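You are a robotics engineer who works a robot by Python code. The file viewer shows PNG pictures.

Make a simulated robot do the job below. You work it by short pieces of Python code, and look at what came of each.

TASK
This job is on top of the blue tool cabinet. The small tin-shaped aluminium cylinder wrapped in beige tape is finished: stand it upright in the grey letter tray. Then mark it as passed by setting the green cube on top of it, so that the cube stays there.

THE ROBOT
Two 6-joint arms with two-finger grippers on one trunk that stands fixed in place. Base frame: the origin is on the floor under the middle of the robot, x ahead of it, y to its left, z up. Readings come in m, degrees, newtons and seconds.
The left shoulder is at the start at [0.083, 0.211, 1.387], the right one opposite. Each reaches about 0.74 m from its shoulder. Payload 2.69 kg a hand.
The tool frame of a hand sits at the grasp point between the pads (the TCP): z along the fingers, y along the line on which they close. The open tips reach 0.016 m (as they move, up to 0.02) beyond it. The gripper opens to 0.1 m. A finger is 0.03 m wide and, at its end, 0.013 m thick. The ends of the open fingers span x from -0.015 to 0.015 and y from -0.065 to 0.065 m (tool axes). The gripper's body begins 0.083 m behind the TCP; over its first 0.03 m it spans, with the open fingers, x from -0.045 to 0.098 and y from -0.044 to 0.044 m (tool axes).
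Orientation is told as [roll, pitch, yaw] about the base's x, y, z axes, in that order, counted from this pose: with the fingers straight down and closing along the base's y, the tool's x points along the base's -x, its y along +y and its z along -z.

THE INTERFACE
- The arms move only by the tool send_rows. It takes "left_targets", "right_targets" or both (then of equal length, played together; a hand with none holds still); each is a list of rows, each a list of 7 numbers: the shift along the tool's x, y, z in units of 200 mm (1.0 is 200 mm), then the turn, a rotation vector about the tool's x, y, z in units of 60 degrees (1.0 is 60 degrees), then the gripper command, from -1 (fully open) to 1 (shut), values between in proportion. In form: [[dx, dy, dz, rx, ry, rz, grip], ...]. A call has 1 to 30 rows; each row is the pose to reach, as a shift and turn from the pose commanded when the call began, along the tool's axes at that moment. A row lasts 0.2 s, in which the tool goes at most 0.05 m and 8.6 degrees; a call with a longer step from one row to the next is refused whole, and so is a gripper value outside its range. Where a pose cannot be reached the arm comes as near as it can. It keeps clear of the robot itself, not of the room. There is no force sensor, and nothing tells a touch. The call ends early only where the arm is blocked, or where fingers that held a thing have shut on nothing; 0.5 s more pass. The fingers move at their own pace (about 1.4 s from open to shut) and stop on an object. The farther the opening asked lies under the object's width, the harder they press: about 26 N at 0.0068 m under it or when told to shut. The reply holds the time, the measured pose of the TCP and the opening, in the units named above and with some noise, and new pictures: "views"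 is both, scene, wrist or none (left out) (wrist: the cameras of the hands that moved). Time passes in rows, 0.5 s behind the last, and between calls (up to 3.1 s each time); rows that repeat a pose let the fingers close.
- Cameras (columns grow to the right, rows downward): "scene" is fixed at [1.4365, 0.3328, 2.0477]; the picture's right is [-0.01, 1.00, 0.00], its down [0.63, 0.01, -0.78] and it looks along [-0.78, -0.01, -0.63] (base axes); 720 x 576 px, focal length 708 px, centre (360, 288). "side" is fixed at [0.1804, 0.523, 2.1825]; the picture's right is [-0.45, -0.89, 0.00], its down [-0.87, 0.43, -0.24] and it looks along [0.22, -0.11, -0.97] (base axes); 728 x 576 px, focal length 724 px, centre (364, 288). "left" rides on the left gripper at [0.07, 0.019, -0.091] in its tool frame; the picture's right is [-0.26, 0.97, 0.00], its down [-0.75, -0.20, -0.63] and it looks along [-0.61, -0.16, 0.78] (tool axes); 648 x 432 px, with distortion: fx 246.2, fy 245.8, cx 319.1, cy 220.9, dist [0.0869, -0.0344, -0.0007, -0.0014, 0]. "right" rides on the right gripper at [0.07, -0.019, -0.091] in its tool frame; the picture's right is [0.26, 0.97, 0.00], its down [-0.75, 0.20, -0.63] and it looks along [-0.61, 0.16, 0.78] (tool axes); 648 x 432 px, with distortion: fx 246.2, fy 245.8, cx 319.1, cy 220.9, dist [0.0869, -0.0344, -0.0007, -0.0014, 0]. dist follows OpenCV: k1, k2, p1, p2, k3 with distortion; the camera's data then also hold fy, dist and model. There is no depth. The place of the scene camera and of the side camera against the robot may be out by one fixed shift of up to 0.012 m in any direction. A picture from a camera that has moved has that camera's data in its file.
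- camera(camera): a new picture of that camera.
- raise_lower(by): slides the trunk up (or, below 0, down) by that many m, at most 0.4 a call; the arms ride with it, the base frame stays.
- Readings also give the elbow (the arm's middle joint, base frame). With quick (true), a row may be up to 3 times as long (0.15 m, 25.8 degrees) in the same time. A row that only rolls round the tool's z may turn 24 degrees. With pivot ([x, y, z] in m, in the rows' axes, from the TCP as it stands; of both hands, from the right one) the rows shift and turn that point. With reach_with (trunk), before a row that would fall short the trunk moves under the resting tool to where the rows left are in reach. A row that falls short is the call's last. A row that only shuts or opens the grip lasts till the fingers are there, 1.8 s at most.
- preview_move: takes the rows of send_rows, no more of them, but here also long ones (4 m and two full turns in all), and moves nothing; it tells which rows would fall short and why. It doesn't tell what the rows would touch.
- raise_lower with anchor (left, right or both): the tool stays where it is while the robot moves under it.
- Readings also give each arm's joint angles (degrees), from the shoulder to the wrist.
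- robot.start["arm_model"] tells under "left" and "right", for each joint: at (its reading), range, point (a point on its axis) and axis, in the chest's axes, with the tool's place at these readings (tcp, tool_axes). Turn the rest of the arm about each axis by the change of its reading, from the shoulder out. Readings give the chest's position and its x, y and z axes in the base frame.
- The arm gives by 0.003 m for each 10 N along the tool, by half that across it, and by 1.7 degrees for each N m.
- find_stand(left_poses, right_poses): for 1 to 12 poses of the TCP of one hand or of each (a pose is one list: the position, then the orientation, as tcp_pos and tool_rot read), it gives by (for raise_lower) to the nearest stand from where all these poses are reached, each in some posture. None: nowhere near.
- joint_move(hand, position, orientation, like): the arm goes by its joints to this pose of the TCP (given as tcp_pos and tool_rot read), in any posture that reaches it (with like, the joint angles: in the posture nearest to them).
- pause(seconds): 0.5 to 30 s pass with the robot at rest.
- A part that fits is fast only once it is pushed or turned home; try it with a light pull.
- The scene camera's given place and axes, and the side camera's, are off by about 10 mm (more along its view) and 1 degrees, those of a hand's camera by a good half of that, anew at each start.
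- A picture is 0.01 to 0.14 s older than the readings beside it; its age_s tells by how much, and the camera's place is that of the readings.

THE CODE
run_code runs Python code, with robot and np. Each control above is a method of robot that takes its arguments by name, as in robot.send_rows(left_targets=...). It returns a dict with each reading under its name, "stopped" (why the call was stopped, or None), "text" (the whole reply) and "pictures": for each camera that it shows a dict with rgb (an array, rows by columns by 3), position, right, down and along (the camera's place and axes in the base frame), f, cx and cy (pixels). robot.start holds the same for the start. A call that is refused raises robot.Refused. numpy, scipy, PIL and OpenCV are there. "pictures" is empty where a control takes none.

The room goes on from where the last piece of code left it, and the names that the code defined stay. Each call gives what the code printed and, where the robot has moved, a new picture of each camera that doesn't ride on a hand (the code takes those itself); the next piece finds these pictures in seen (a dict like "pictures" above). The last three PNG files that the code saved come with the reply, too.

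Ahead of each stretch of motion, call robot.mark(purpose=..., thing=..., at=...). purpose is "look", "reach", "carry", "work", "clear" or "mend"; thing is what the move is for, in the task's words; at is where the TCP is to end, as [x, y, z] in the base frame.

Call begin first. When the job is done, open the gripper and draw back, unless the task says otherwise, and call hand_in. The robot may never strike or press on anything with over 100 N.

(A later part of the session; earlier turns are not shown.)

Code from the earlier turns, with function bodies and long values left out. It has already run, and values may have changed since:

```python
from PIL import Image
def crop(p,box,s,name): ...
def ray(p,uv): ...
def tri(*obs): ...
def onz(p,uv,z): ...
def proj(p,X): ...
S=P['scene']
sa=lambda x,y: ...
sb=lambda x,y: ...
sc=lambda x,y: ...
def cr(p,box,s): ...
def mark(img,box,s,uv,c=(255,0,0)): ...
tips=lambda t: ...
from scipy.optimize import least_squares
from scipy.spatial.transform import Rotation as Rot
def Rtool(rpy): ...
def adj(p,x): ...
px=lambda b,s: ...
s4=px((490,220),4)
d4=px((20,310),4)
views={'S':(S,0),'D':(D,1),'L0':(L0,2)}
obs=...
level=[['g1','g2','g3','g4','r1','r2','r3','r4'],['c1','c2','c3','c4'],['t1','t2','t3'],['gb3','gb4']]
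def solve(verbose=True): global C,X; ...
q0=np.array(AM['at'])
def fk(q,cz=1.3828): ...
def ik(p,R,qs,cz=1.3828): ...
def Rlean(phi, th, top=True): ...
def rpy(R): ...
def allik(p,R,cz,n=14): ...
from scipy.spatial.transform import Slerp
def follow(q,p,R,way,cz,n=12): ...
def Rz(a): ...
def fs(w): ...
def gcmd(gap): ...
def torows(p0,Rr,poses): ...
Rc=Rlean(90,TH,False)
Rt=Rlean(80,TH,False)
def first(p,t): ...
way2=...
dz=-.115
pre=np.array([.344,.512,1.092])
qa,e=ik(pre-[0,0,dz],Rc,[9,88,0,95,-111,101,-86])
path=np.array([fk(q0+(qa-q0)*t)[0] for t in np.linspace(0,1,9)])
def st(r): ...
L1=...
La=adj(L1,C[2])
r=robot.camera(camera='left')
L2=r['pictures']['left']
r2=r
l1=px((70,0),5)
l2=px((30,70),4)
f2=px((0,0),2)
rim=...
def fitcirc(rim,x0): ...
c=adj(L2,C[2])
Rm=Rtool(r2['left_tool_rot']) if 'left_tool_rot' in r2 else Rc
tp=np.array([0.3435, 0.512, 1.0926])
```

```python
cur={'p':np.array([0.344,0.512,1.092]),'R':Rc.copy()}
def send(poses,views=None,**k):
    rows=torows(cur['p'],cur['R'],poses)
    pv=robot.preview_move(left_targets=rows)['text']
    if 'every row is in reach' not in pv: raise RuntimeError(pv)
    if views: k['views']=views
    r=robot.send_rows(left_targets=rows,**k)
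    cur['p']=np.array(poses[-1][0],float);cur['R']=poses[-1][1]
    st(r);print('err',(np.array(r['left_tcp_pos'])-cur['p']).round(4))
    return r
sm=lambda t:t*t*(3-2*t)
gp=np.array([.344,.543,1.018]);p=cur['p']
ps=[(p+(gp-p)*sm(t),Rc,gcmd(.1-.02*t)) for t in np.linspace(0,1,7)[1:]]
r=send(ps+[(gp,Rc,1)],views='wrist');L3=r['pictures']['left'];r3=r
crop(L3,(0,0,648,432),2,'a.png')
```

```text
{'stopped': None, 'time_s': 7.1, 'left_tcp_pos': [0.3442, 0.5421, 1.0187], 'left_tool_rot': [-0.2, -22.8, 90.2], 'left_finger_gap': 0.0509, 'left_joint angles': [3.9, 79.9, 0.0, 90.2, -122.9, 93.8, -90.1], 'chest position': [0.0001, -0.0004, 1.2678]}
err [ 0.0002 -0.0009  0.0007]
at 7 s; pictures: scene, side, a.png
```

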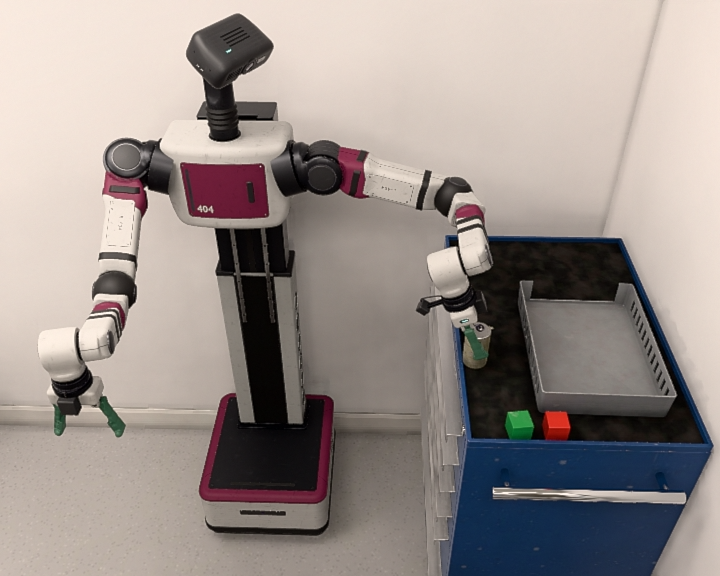

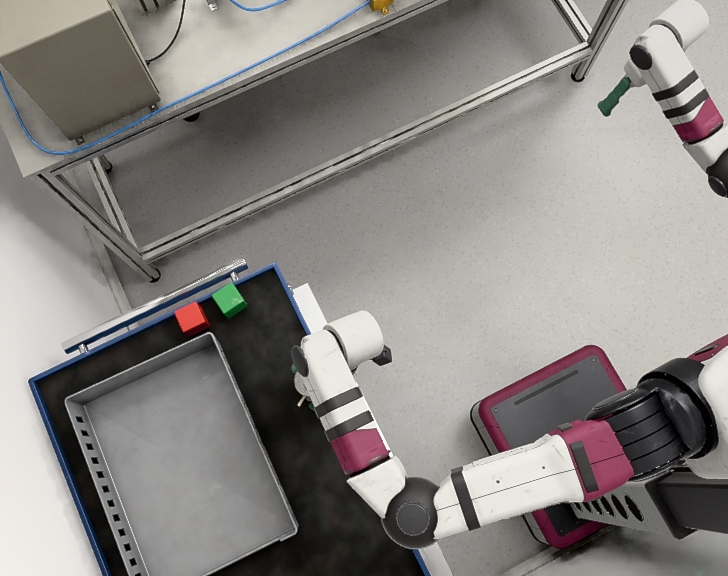

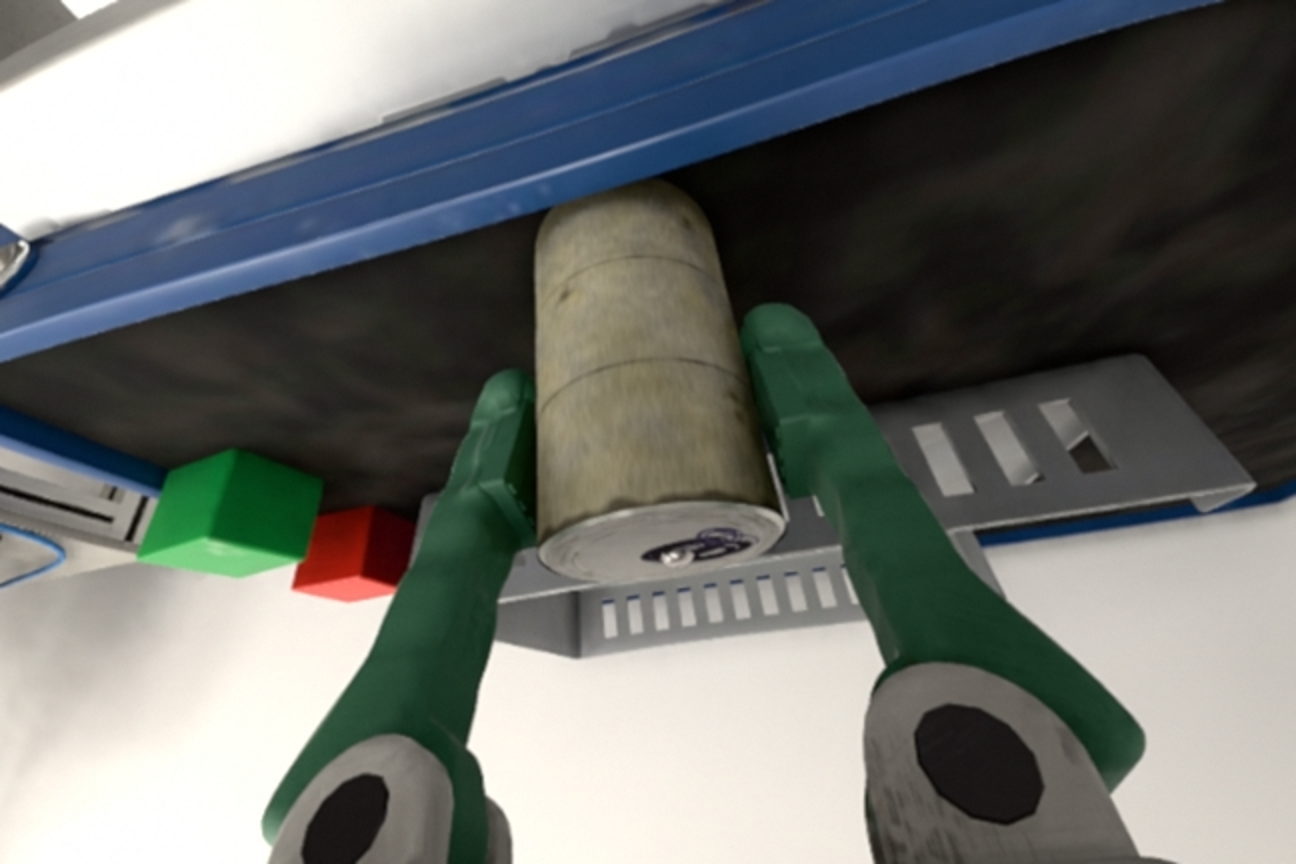

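```python
crop(L3,(260,235,410,305),9,'a.png')
crop(L2,(280,140,380,205),12,'b.png')
crop(L1,(215,60,510,250),5,'c.png')
views['L3']=(L3,2)
cam=lambda k:adj(views[k][0],C[views[k][1]])
print('nub',tri((cam('L1'),l1(1222,397)),(cam('L2'),l2(1205,447)),(cam('L3'),f2(677,557))))
print('hole',tri((cam('L1'),l1(1266,394)),(cam('L2'),l2(1250,437)),(cam('L3'),f2(711,550))))
```

```text
nub (array([0.3429, 0.5487, 1.0452]), [0.0004, 0.0013, 0.0011])
hole (array([0.3353, 0.5511, 1.044 ]), [0.0003, 0.0012, 0.0012])
at 7 s; pictures: a.png, b.png, c.png
```

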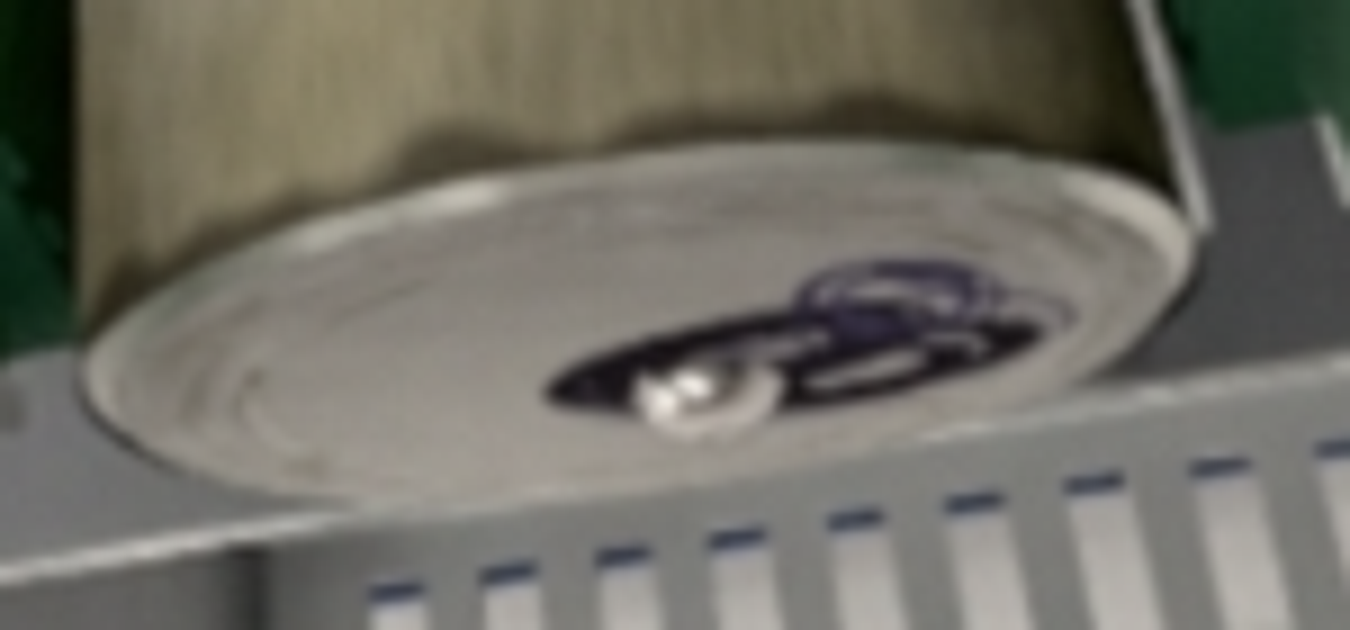

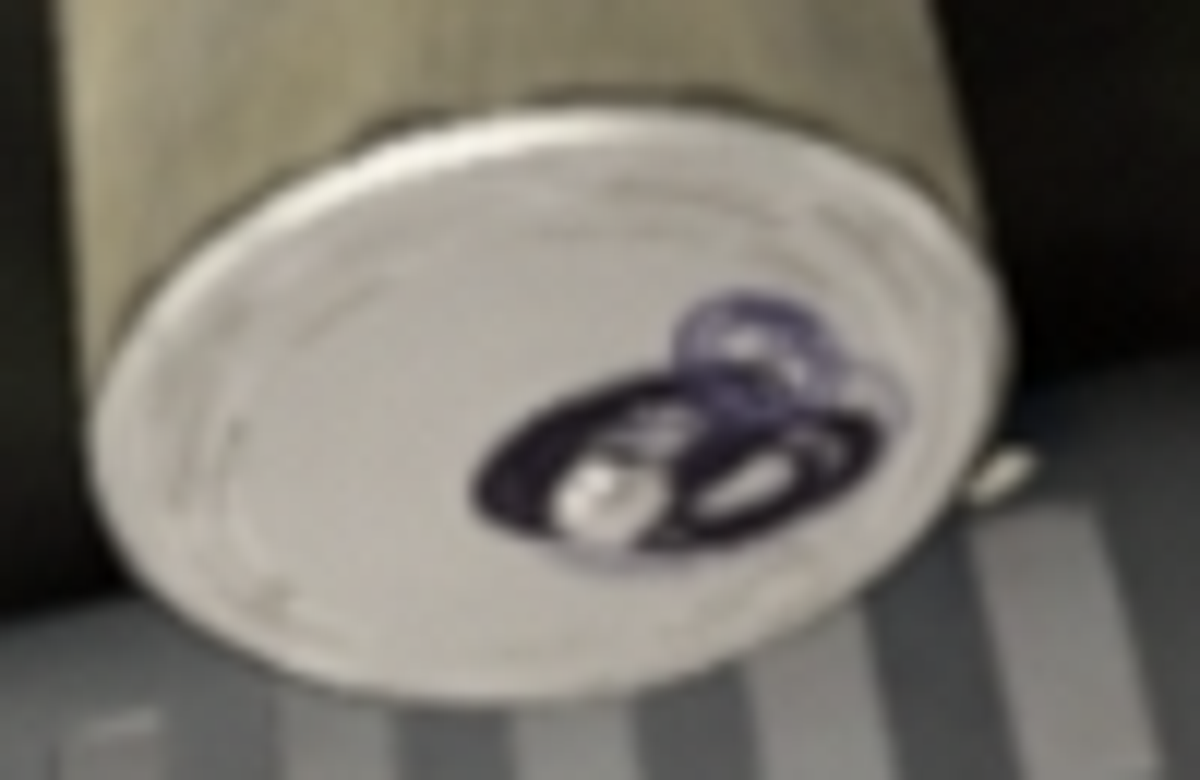

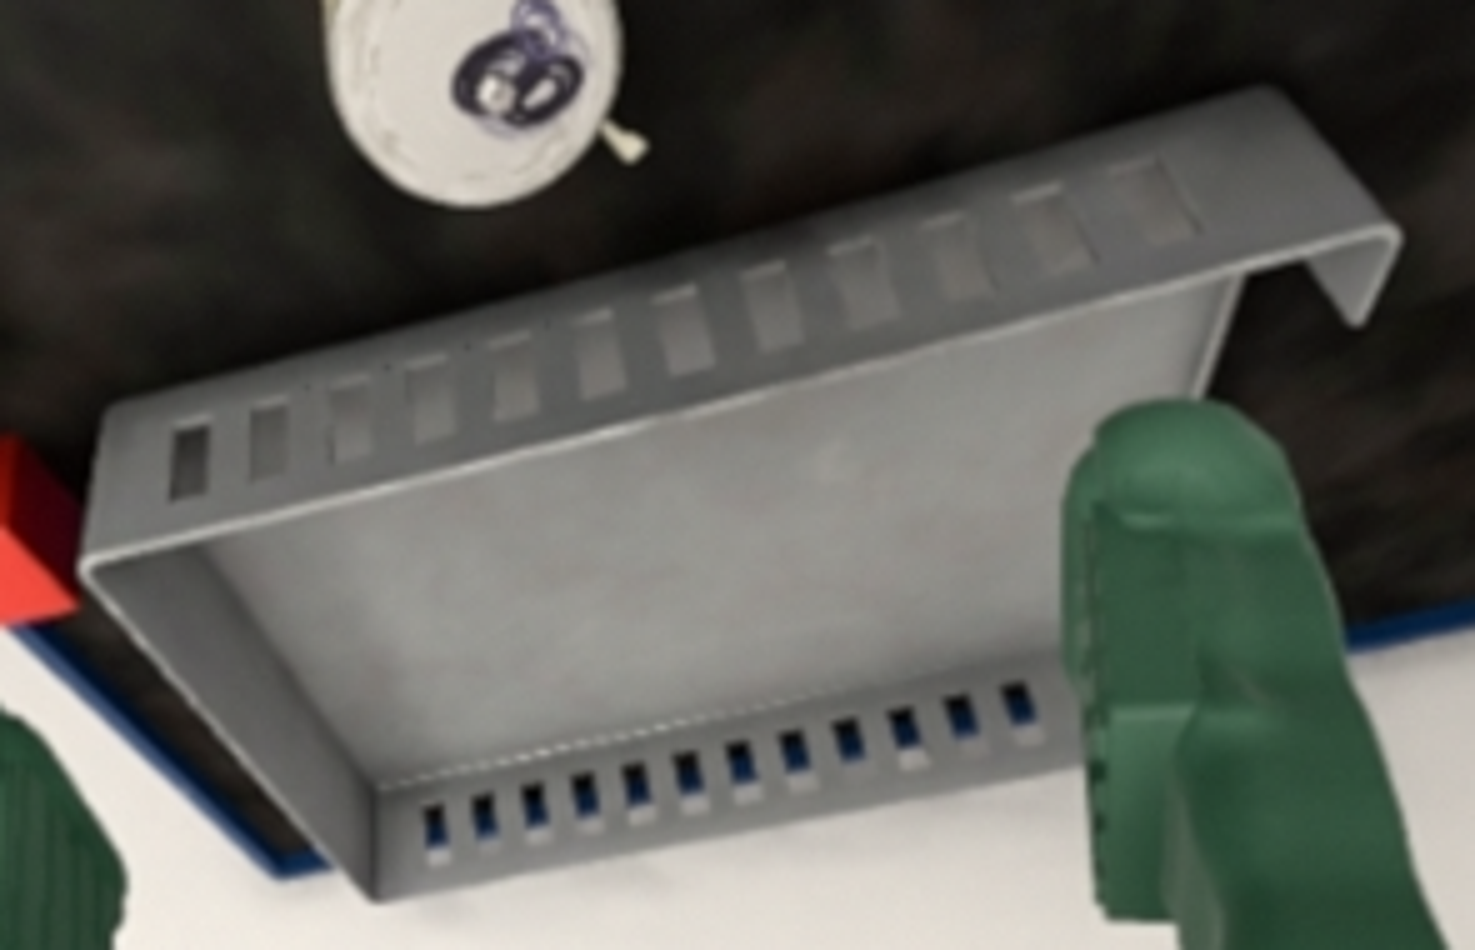

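```python
from scipy.interpolate import BSpline
def curve(ctrl,n,ease=True):
    ctrl=np.array(ctrl,float);k=min(3,len(ctrl)-1)
    kn=np.concatenate([np.zeros(k),np.linspace(0,1,len(ctrl)-k+1),np.ones(k)])
    Q=BSpline(kn,ctrl,k)(np.linspace(0,1,400));s=np.concatenate([[0],np.cumsum(np.linalg.norm(np.diff(Q,axis=0),axis=1))]);s/=s[-1]
    ts=np.linspace(0,1,n+1)[1:]
    if ease: ts=.75*sm(ts)+.25*ts
    return np.stack([np.interp(ts,s,Q[:,i]) for i in range(3)],1),ts
def slerp(A,B): 
    s=Slerp([0,1],Rot.from_matrix([A,B]));return lambda t:s(float(np.clip(t,0,1))).as_matrix()
tp=np.array([.34,.73,1.023])
pts,ts=curve([gp,gp+[0,.002,.06],[.344,.57,1.112],[.342,.66,1.112],[.34,.73,1.118],[.34,.73,1.075],[.34,.73,1.036]],15)
print(pts.round(3))
sl=slerp(Rc,Rt)
robot.mark(purpose='carry',thing='aluminium cylinder wrapped in beige tape',at=tp.tolist())
r=send([(p,sl(t/.85),1) for p,t in zip(pts,ts)],views='wrist');L4=r['pictures']['left'];r4=r
crop(L4,(0,0,648,432),2,'a.png')
```

```text
[[0.344 0.543 1.026]
 [0.344 0.544 1.04 ]
 [0.344 0.547 1.058]
 [0.344 0.553 1.079]
 [0.344 0.569 1.098]
 [0.343 0.594 1.108]
 [0.343 0.622 1.112]
 [0.342 0.65  1.113]
 [0.341 0.679 1.114]
 [0.341 0.706 1.112]
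 [0.34  0.725 1.098]
 [0.34  0.729 1.076]
 [0.34  0.73  1.058]
 [0.34  0.73  1.044]
 [0.34  0.73  1.036]]
{'stopped': 'stopped in row 9 (left hand): the held thing left the tool; the commanded pose is now the measured one', 'time_s': 9.1, 'left_tcp_pos': [0.3406, 0.6532, 1.1117], 'left_tool_rot': [0.1, -22.7, 83.4], 'left_finger_gap': 0.0382, 'left_joint angles': [6.1, 94.2, 0.0, 63.6, -108.2, 85.2, -121.6], 'chest position': [0.0014, 0.0026, 1.2673]}
err [ 0.0006 -0.0768  0.0757]
at 9 s; pictures: scene, side, a.png
```

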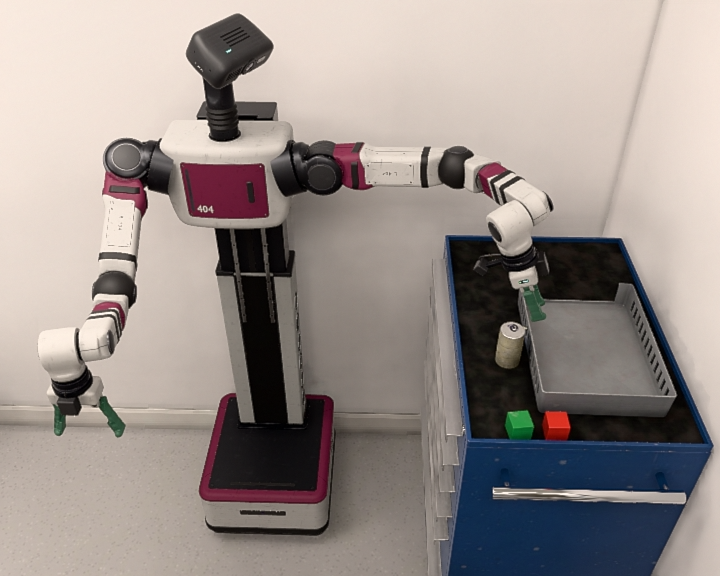

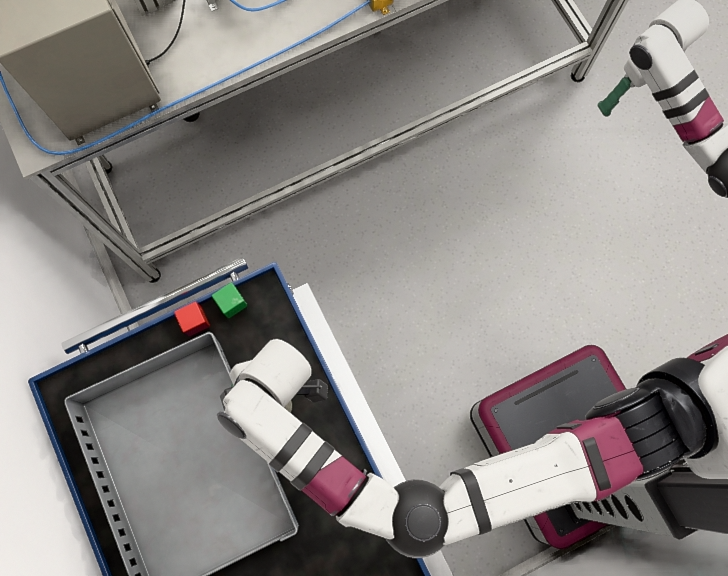

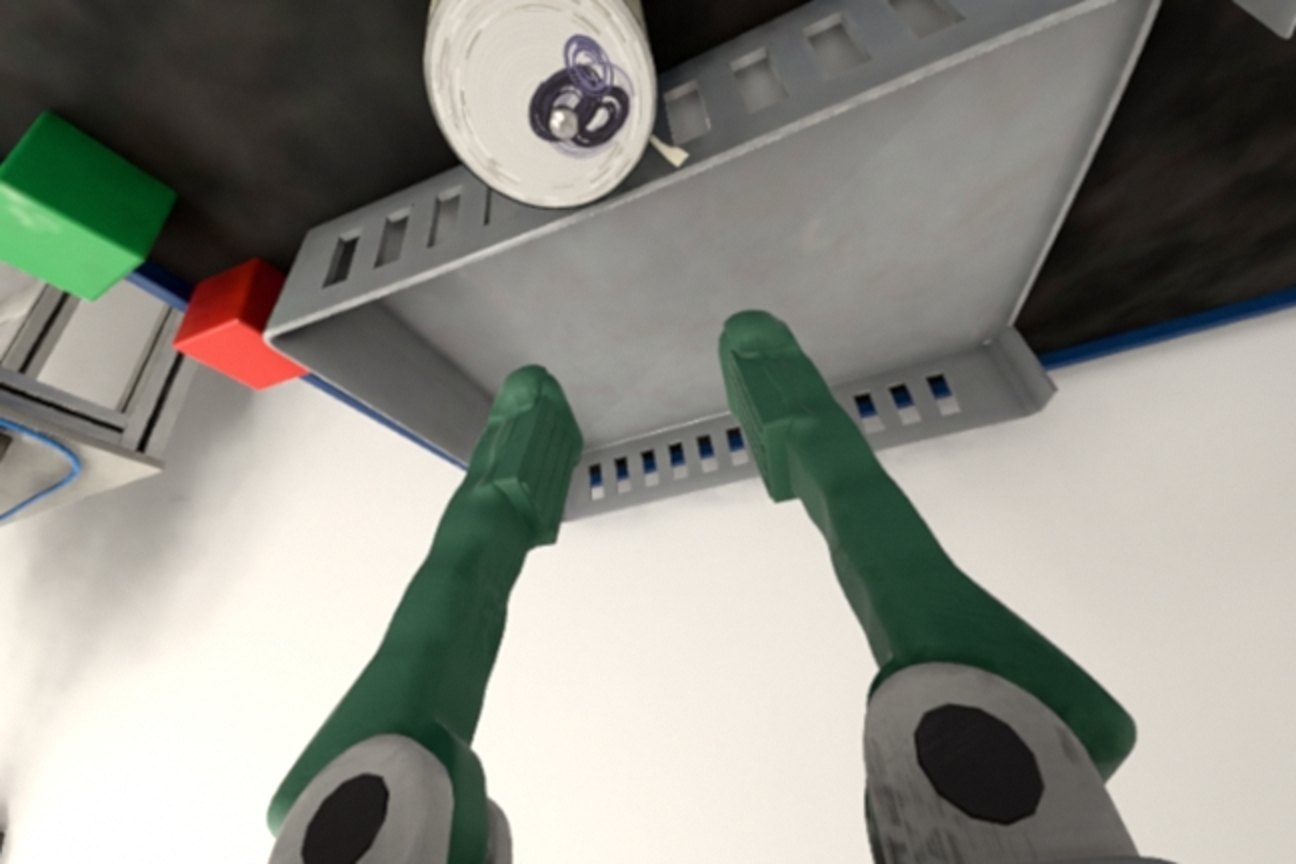

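```python
r=robot.camera(camera='left');L5=r['pictures']['left'];print(r['text'])
views['L5']=(L5,2);views['L4']=(L4,2)
S2=seen['scene'];D2=seen['side']
b=(440,270,700,460)
Image.fromarray(np.vstack([cr(S,b,4),cr(S2,b,4)])).save('a.png')
b=(0,0,648,432)
img=mark(cr(L5,b,2),b,2,proj(cam('L5'),np.array([X[n] for n in ('g1','g2','g3','g4','gb3','gb4','r1','r2','r4','t1','tf4')])))
Image.fromarray(img).save('b.png')
crop(S2,(480,290,570,380),10,'c.png')
pp=np.array([onz(cam('L4'),f2(*a),1.0445) for a in [(424,55),(552,208),(657,90),(462,163),(630,172),(640,25)]])
s=least_squares(lambda x:np.linalg.norm(pp[:,:2]-x[:2],axis=1)-x[2],[.34,.61,.025]);print(s.x,s.fun)
print('nub',onz(cam('L4'),f2(563,123),1.047),'tab',onz(cam('L4'),f2(683,160),1.029))
```

```text
taken
[0.34287497 0.61254495 0.02513075] [-1.89662757e-04  1.85185441e-05  1.09400709e-04  2.04253716e-04
 -2.17411743e-04  7.49015319e-05]
nub [0.3406 0.6161 1.047 ] tab [0.3181 0.6476 1.029 ]
at 10 s; pictures: a.png, b.png, c.png
```

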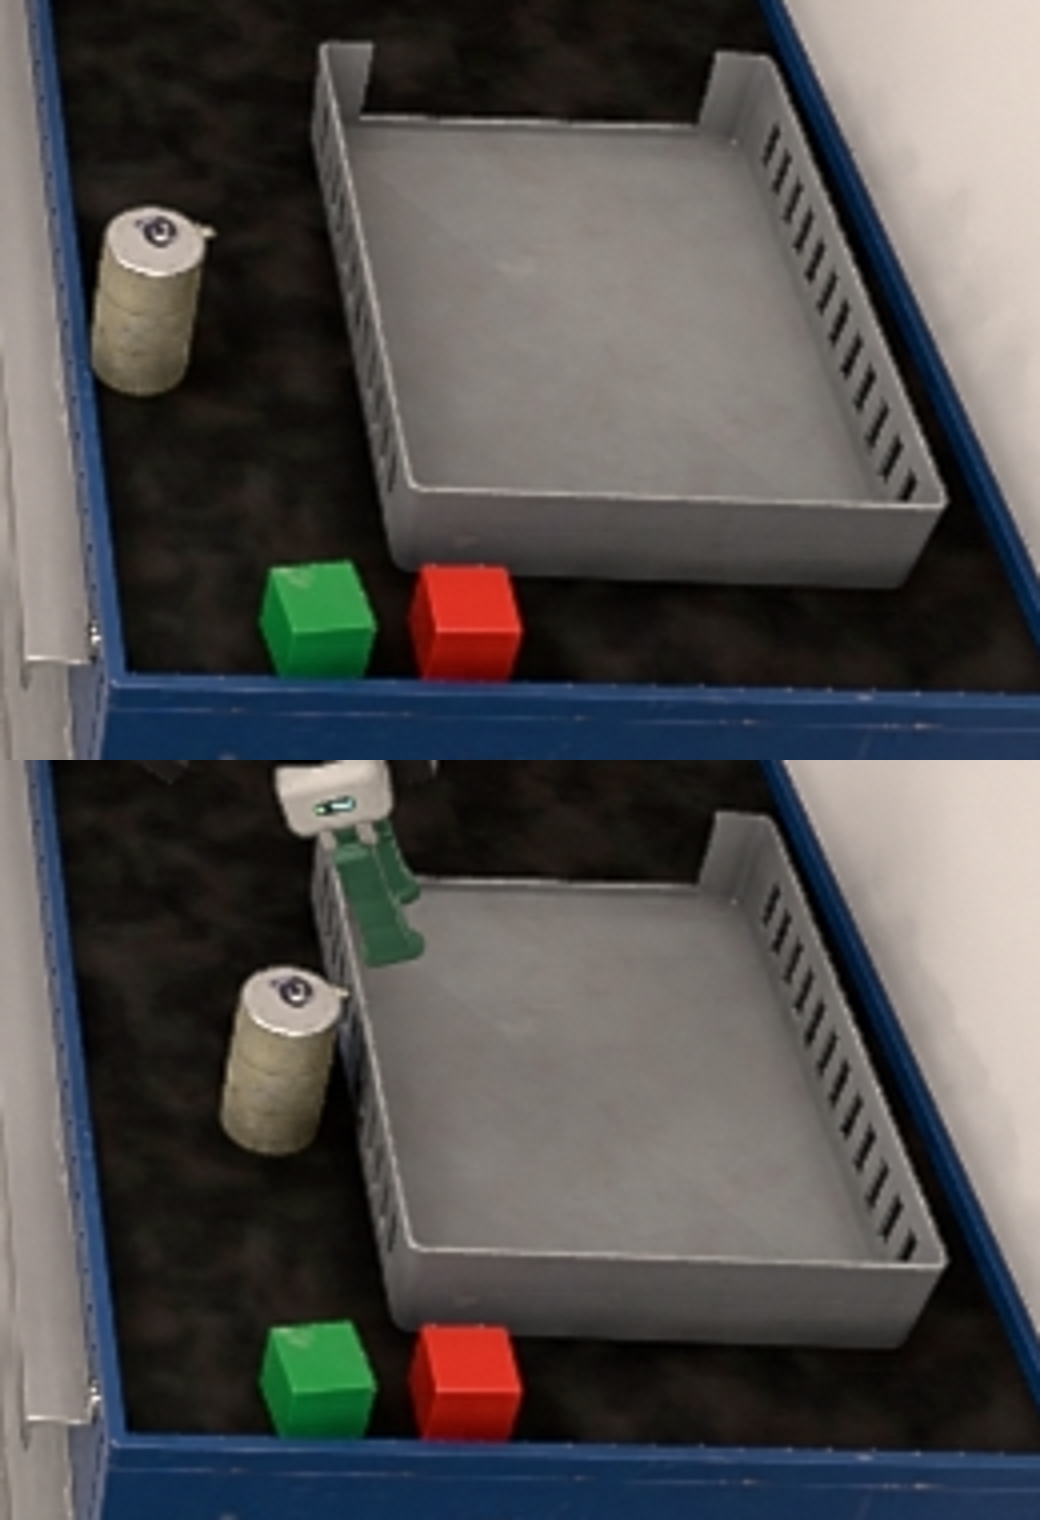

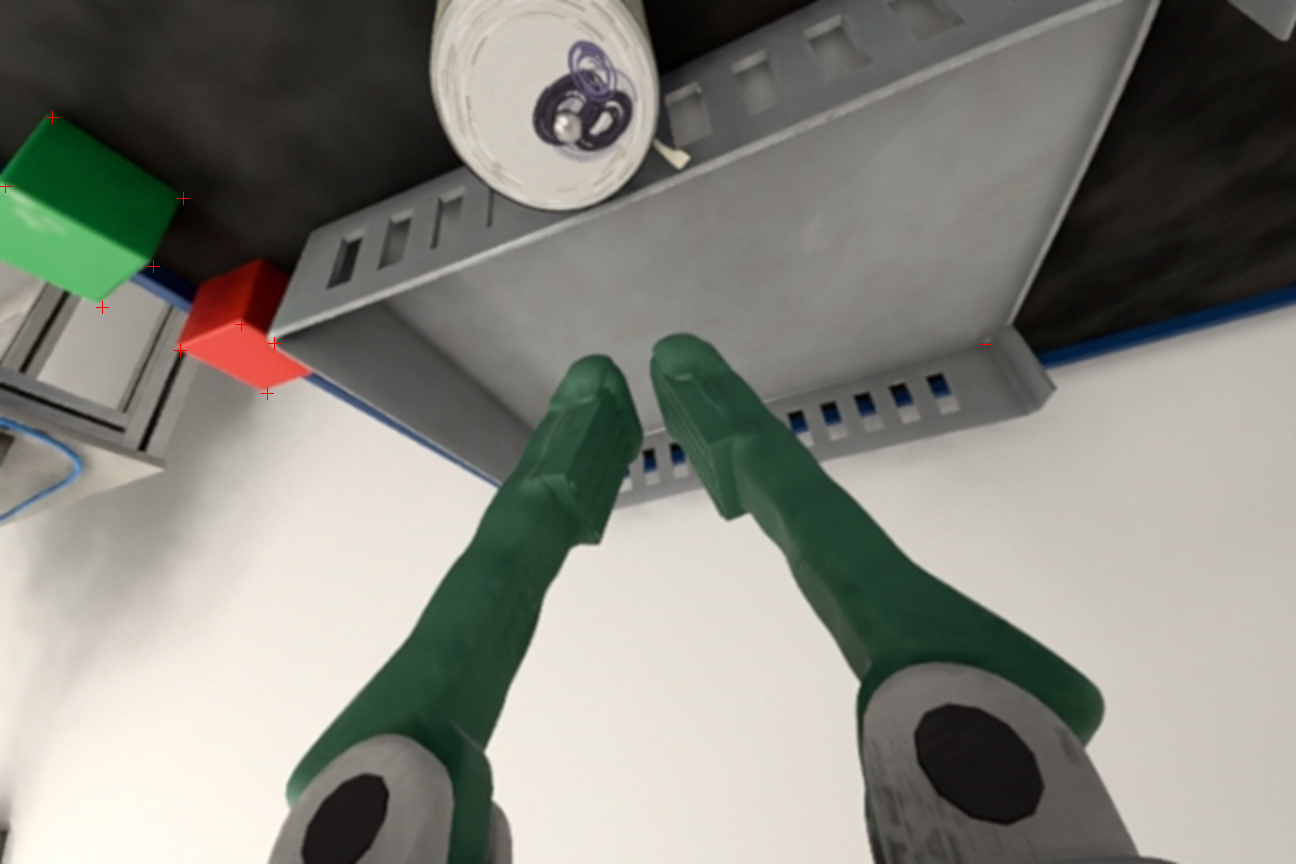

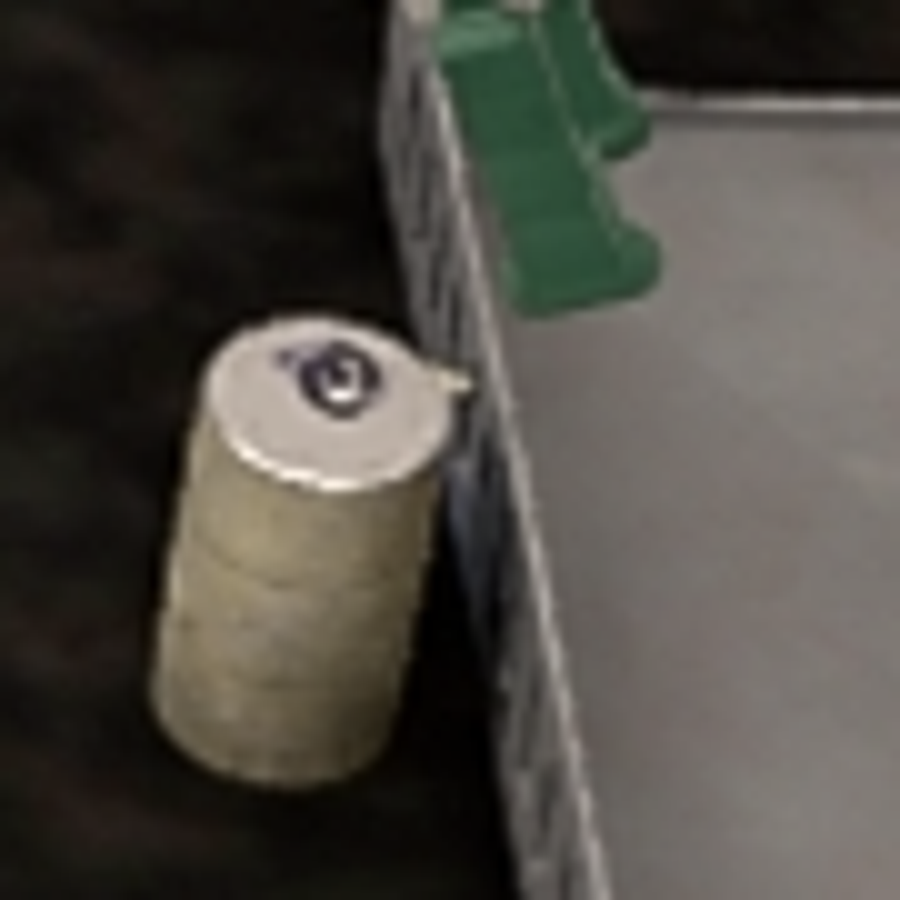

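```python
def camM(p): return np.stack([p['right'],p['down'],p['along']],1)
R3=Rtool(r3['left_tool_rot']);Mc=R3.T@camM(L3);tc=R3.T@(L3['position']-np.array(r3['left_tcp_pos']))
def tcp_of(p):
    R=Rot.from_matrix(camM(p)@Mc.T).as_matrix();return p['position']-R@tc,R
p5,R5=tcp_of(L5);print(p5,rpy(R5))
pp=np.array([onz(cam('L5'),f2(*a),1.0445) for a in [(430,62),(556,211),(660,95),(467,167),(633,176),(644,30)]])
s=least_squares(lambda x:np.linalg.norm(pp[:,:2]-x[:2],axis=1)-x[2],[.34,.61,.025]);print(s.x)
cur['p']=p5;cur['R']=R5
TH=20;Rc=Rlean(90,TH,False);Rt=Rlean(80,TH,False)
gp=np.array([s.x[0],s.x[1]-.005,1.018])
pts,ts=curve([p5,[gp[0],.61,1.112],[gp[0],.598,1.08],gp],13)
print(pts.round(3));sl=slerp(R5,Rc)
robot.mark(purpose='mend',thing='aluminium cylinder wrapped in beige tape',at=gp.tolist())
pre=[(p5+(pts[0]-p5)*.4,R5,gcmd(.085))]
r=send(pre+[(p,sl(t/.6),gcmd(.085)) for p,t in zip(pts,ts)],views='wrist');L6=r['pictures']['left'];r6=r
views['L6']=(L6,2)
a=np.linspace(0,2*np.pi,24);circ=lambda c,z,rr=.025:np.stack([c[0]+rr*np.cos(a),c[1]+rr*np.sin(a),z+0*a],1)
b=(0,0,648,432)
Image.fromarray(mark(cr(L6,b,2),b,2,proj(cam('L6'),np.vstack([circ(s.x,1.0445),circ(s.x,.959)])))).save('a.png')
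```

```text
[0.339177   0.65027225 1.11414999] [  0.12807345 -22.76885763  83.48928571]
[0.34225856 0.61146662 0.02536576]
[[0.339 0.646 1.114]
 [0.34  0.64  1.113]
 [0.341 0.631 1.11 ]
 [0.341 0.622 1.105]
 [0.342 0.614 1.096]
 [0.342 0.609 1.085]
 [0.342 0.605 1.072]
 [0.342 0.604 1.06 ]
 [0.342 0.604 1.048]
 [0.342 0.604 1.037]
 [0.342 0.605 1.028]
 [0.342 0.606 1.022]
 [0.342 0.606 1.018]]
{'stopped': None, 'time_s': 12.8, 'left_tcp_pos': [0.3437, 0.6073, 1.0167], 'left_tool_rot': [-0.1, -19.8, 89.8], 'left_finger_gap': 0.0848, 'left_joint angles': [4.5, 81.5, 0.0, 71.9, -118.4, 85.8, -106.3], 'chest position': [0.0016, 0.0005, 1.2665]}
err [ 0.0014  0.0008 -0.0013]
at 13 s; pictures: scene, side, a.png
```

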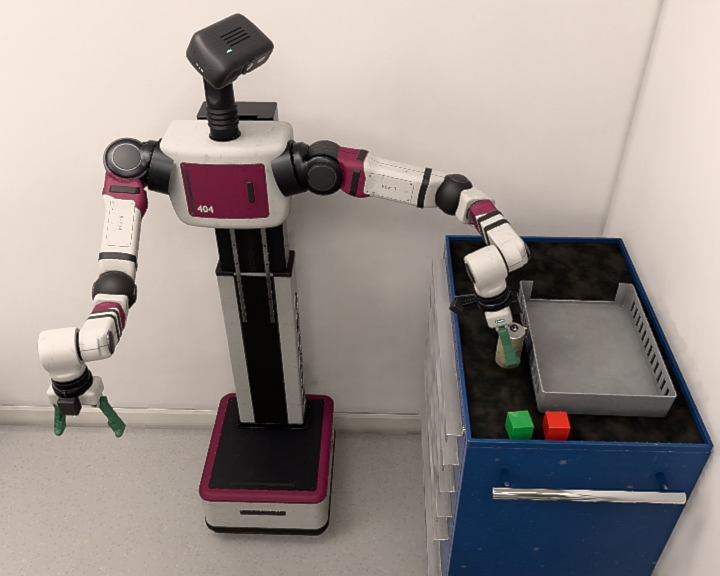

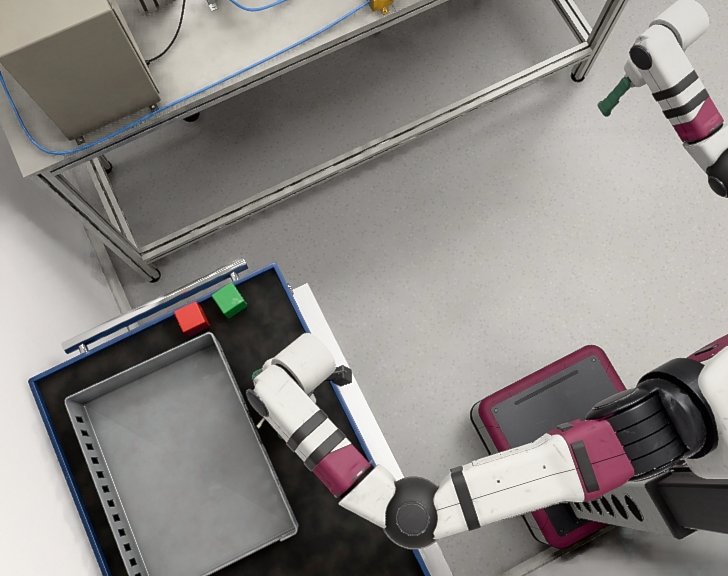

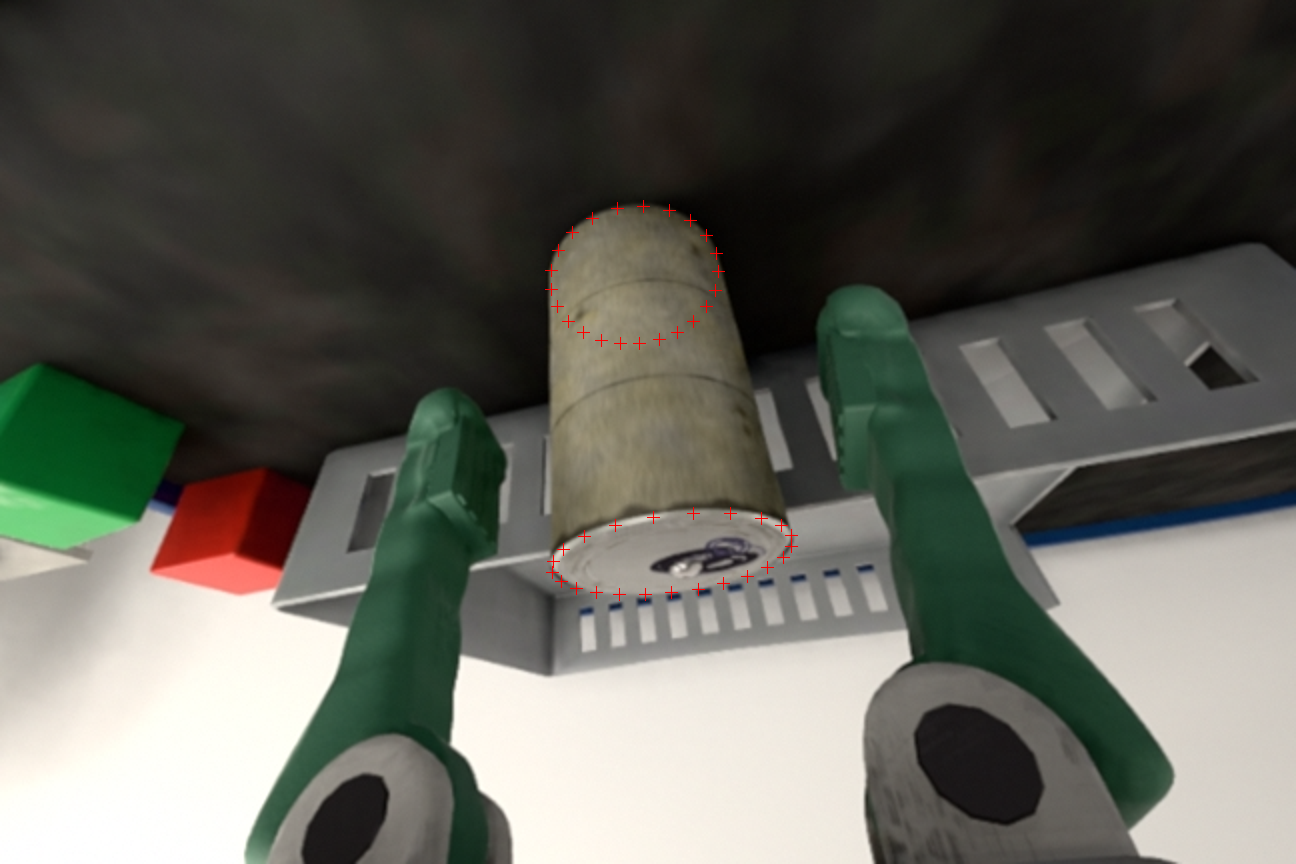

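```python
cur['p']=np.array([.3437,.608,1.0162]);gp=cur['p'].copy()
r=send([(gp,Rc,1)],views='wrist');L7=r['pictures']['left'];r7=r
robot.mark(purpose='carry',thing='aluminium cylinder wrapped in beige tape',at=[.33,.728,1.022])
r=send([(gp+[0,0,.025*sm(t)],Rc,1) for t in np.linspace(0,1,6)[1:]],views='wrist');L8=r['pictures']['left'];r8=r
L9=robot.camera(camera='left')['pictures']['left']
b=(220,80,440,320)
Image.fromarray(np.hstack([cr(L,b,3) for L in (L7,L8,L9)])).save('a.png')
```

```text
{'stopped': None, 'time_s': 14.4, 'left_tcp_pos': [0.3438, 0.6072, 1.0163], 'left_tool_rot': [0.0, -19.8, 89.8], 'left_finger_gap': 0.0509, 'left_joint angles': [4.7, 81.3, 0.0, 71.8, -118.7, 85.9, -106.4], 'chest position': [0.0014, 0.0003, 1.2665]}
err [ 0.0001 -0.0008  0.0001]
{'stopped': None, 'time_s': 16.5, 'left_tcp_pos': [0.342, 0.6077, 1.0429], 'left_tool_rot': [0.0, -19.7, 89.8], 'left_finger_gap': 0.0509, 'left_joint angles': [4.8, 85.1, 0.0, 72.8, -115.1, 87.4, -106.0], 'chest position': [-0.0002, 0.0017, 1.268]}
err [-0.0017 -0.0003  0.0017]
at 16 s; pictures: scene, side, a.png
```

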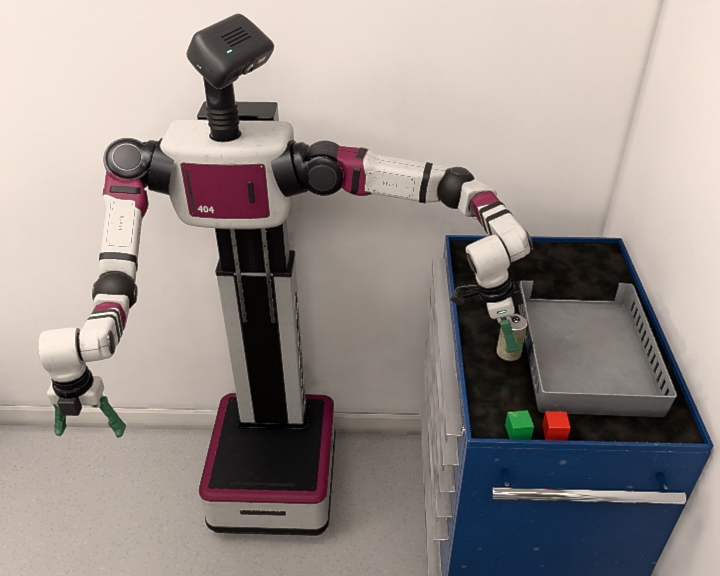

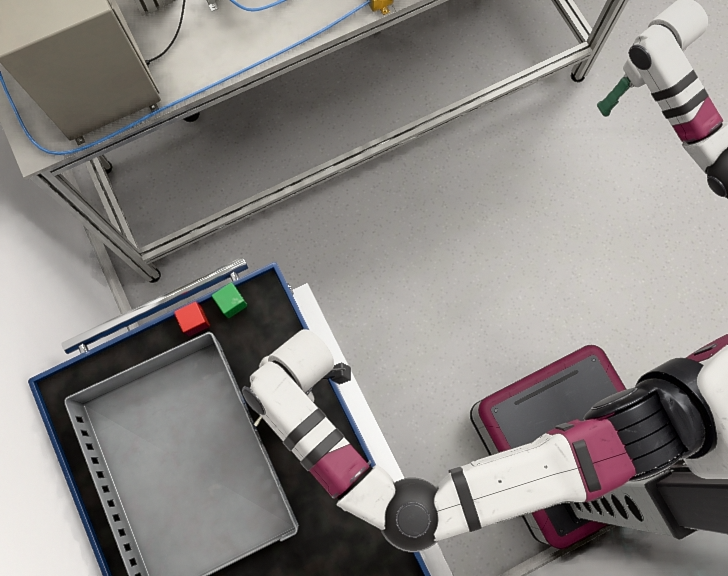

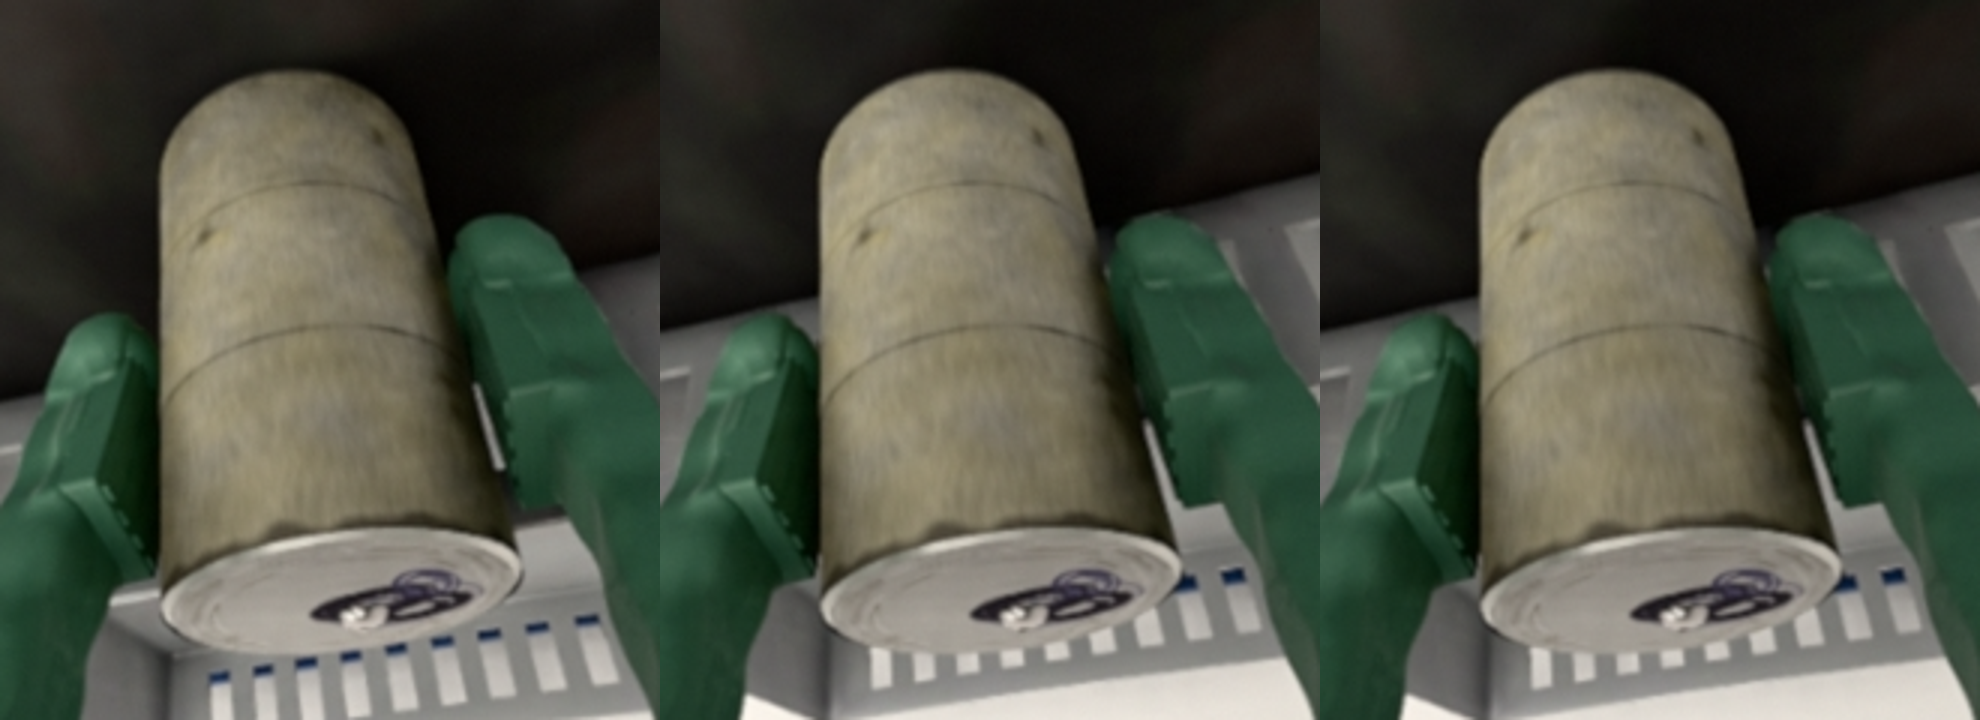

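```python
cur['p']=np.array([.3425,.608,1.0425]);p=cur['p'].copy()
Rc=cur['R'];Rt=Rz(-10)@Rc
pts,ts=curve([p,p+[0,0,.035],[.342,.612,1.108],[.336,.67,1.105],[.33,.726,1.112],[.33,.726,1.07],[.33,.726,1.033]],16)
print(pts.round(3));sl=slerp(Rc,Rt)
r=send([(q,sl(t/.85),1) for q,t in zip(pts,ts)],views='wrist');L10=r['pictures']['left'];r10=r
views['L10']=(L10,2)
crop(L10,(0,0,648,432),2,'a.png')
```

```text
[[0.342 0.608 1.048]
 [0.342 0.608 1.057]
 [0.342 0.609 1.069]
 [0.342 0.611 1.084]
 [0.341 0.618 1.098]
 [0.34  0.635 1.105]
 [0.338 0.654 1.106]
 [0.336 0.673 1.107]
 [0.334 0.693 1.107]
 [0.332 0.711 1.104]
 [0.33  0.722 1.09 ]
 [0.33  0.725 1.074]
 [0.33  0.726 1.06 ]
 [0.33  0.726 1.048]
 [0.33  0.726 1.039]
 [0.33  0.726 1.033]]
{'stopped': None, 'time_s': 20.1, 'left_tcp_pos': [0.3302, 0.725, 1.0319], 'left_tool_rot': [0.0, -20.0, 80.0], 'left_finger_gap': 0.0509, 'left_joint angles': [19.3, 80.0, 0.0, 32.2, -120.4, 74.9, -149.7], 'chest position': [-0.0002, 0.002, 1.268]}
err [ 0.0002 -0.001  -0.0011]
at 20 s; pictures: scene, side, a.png
```

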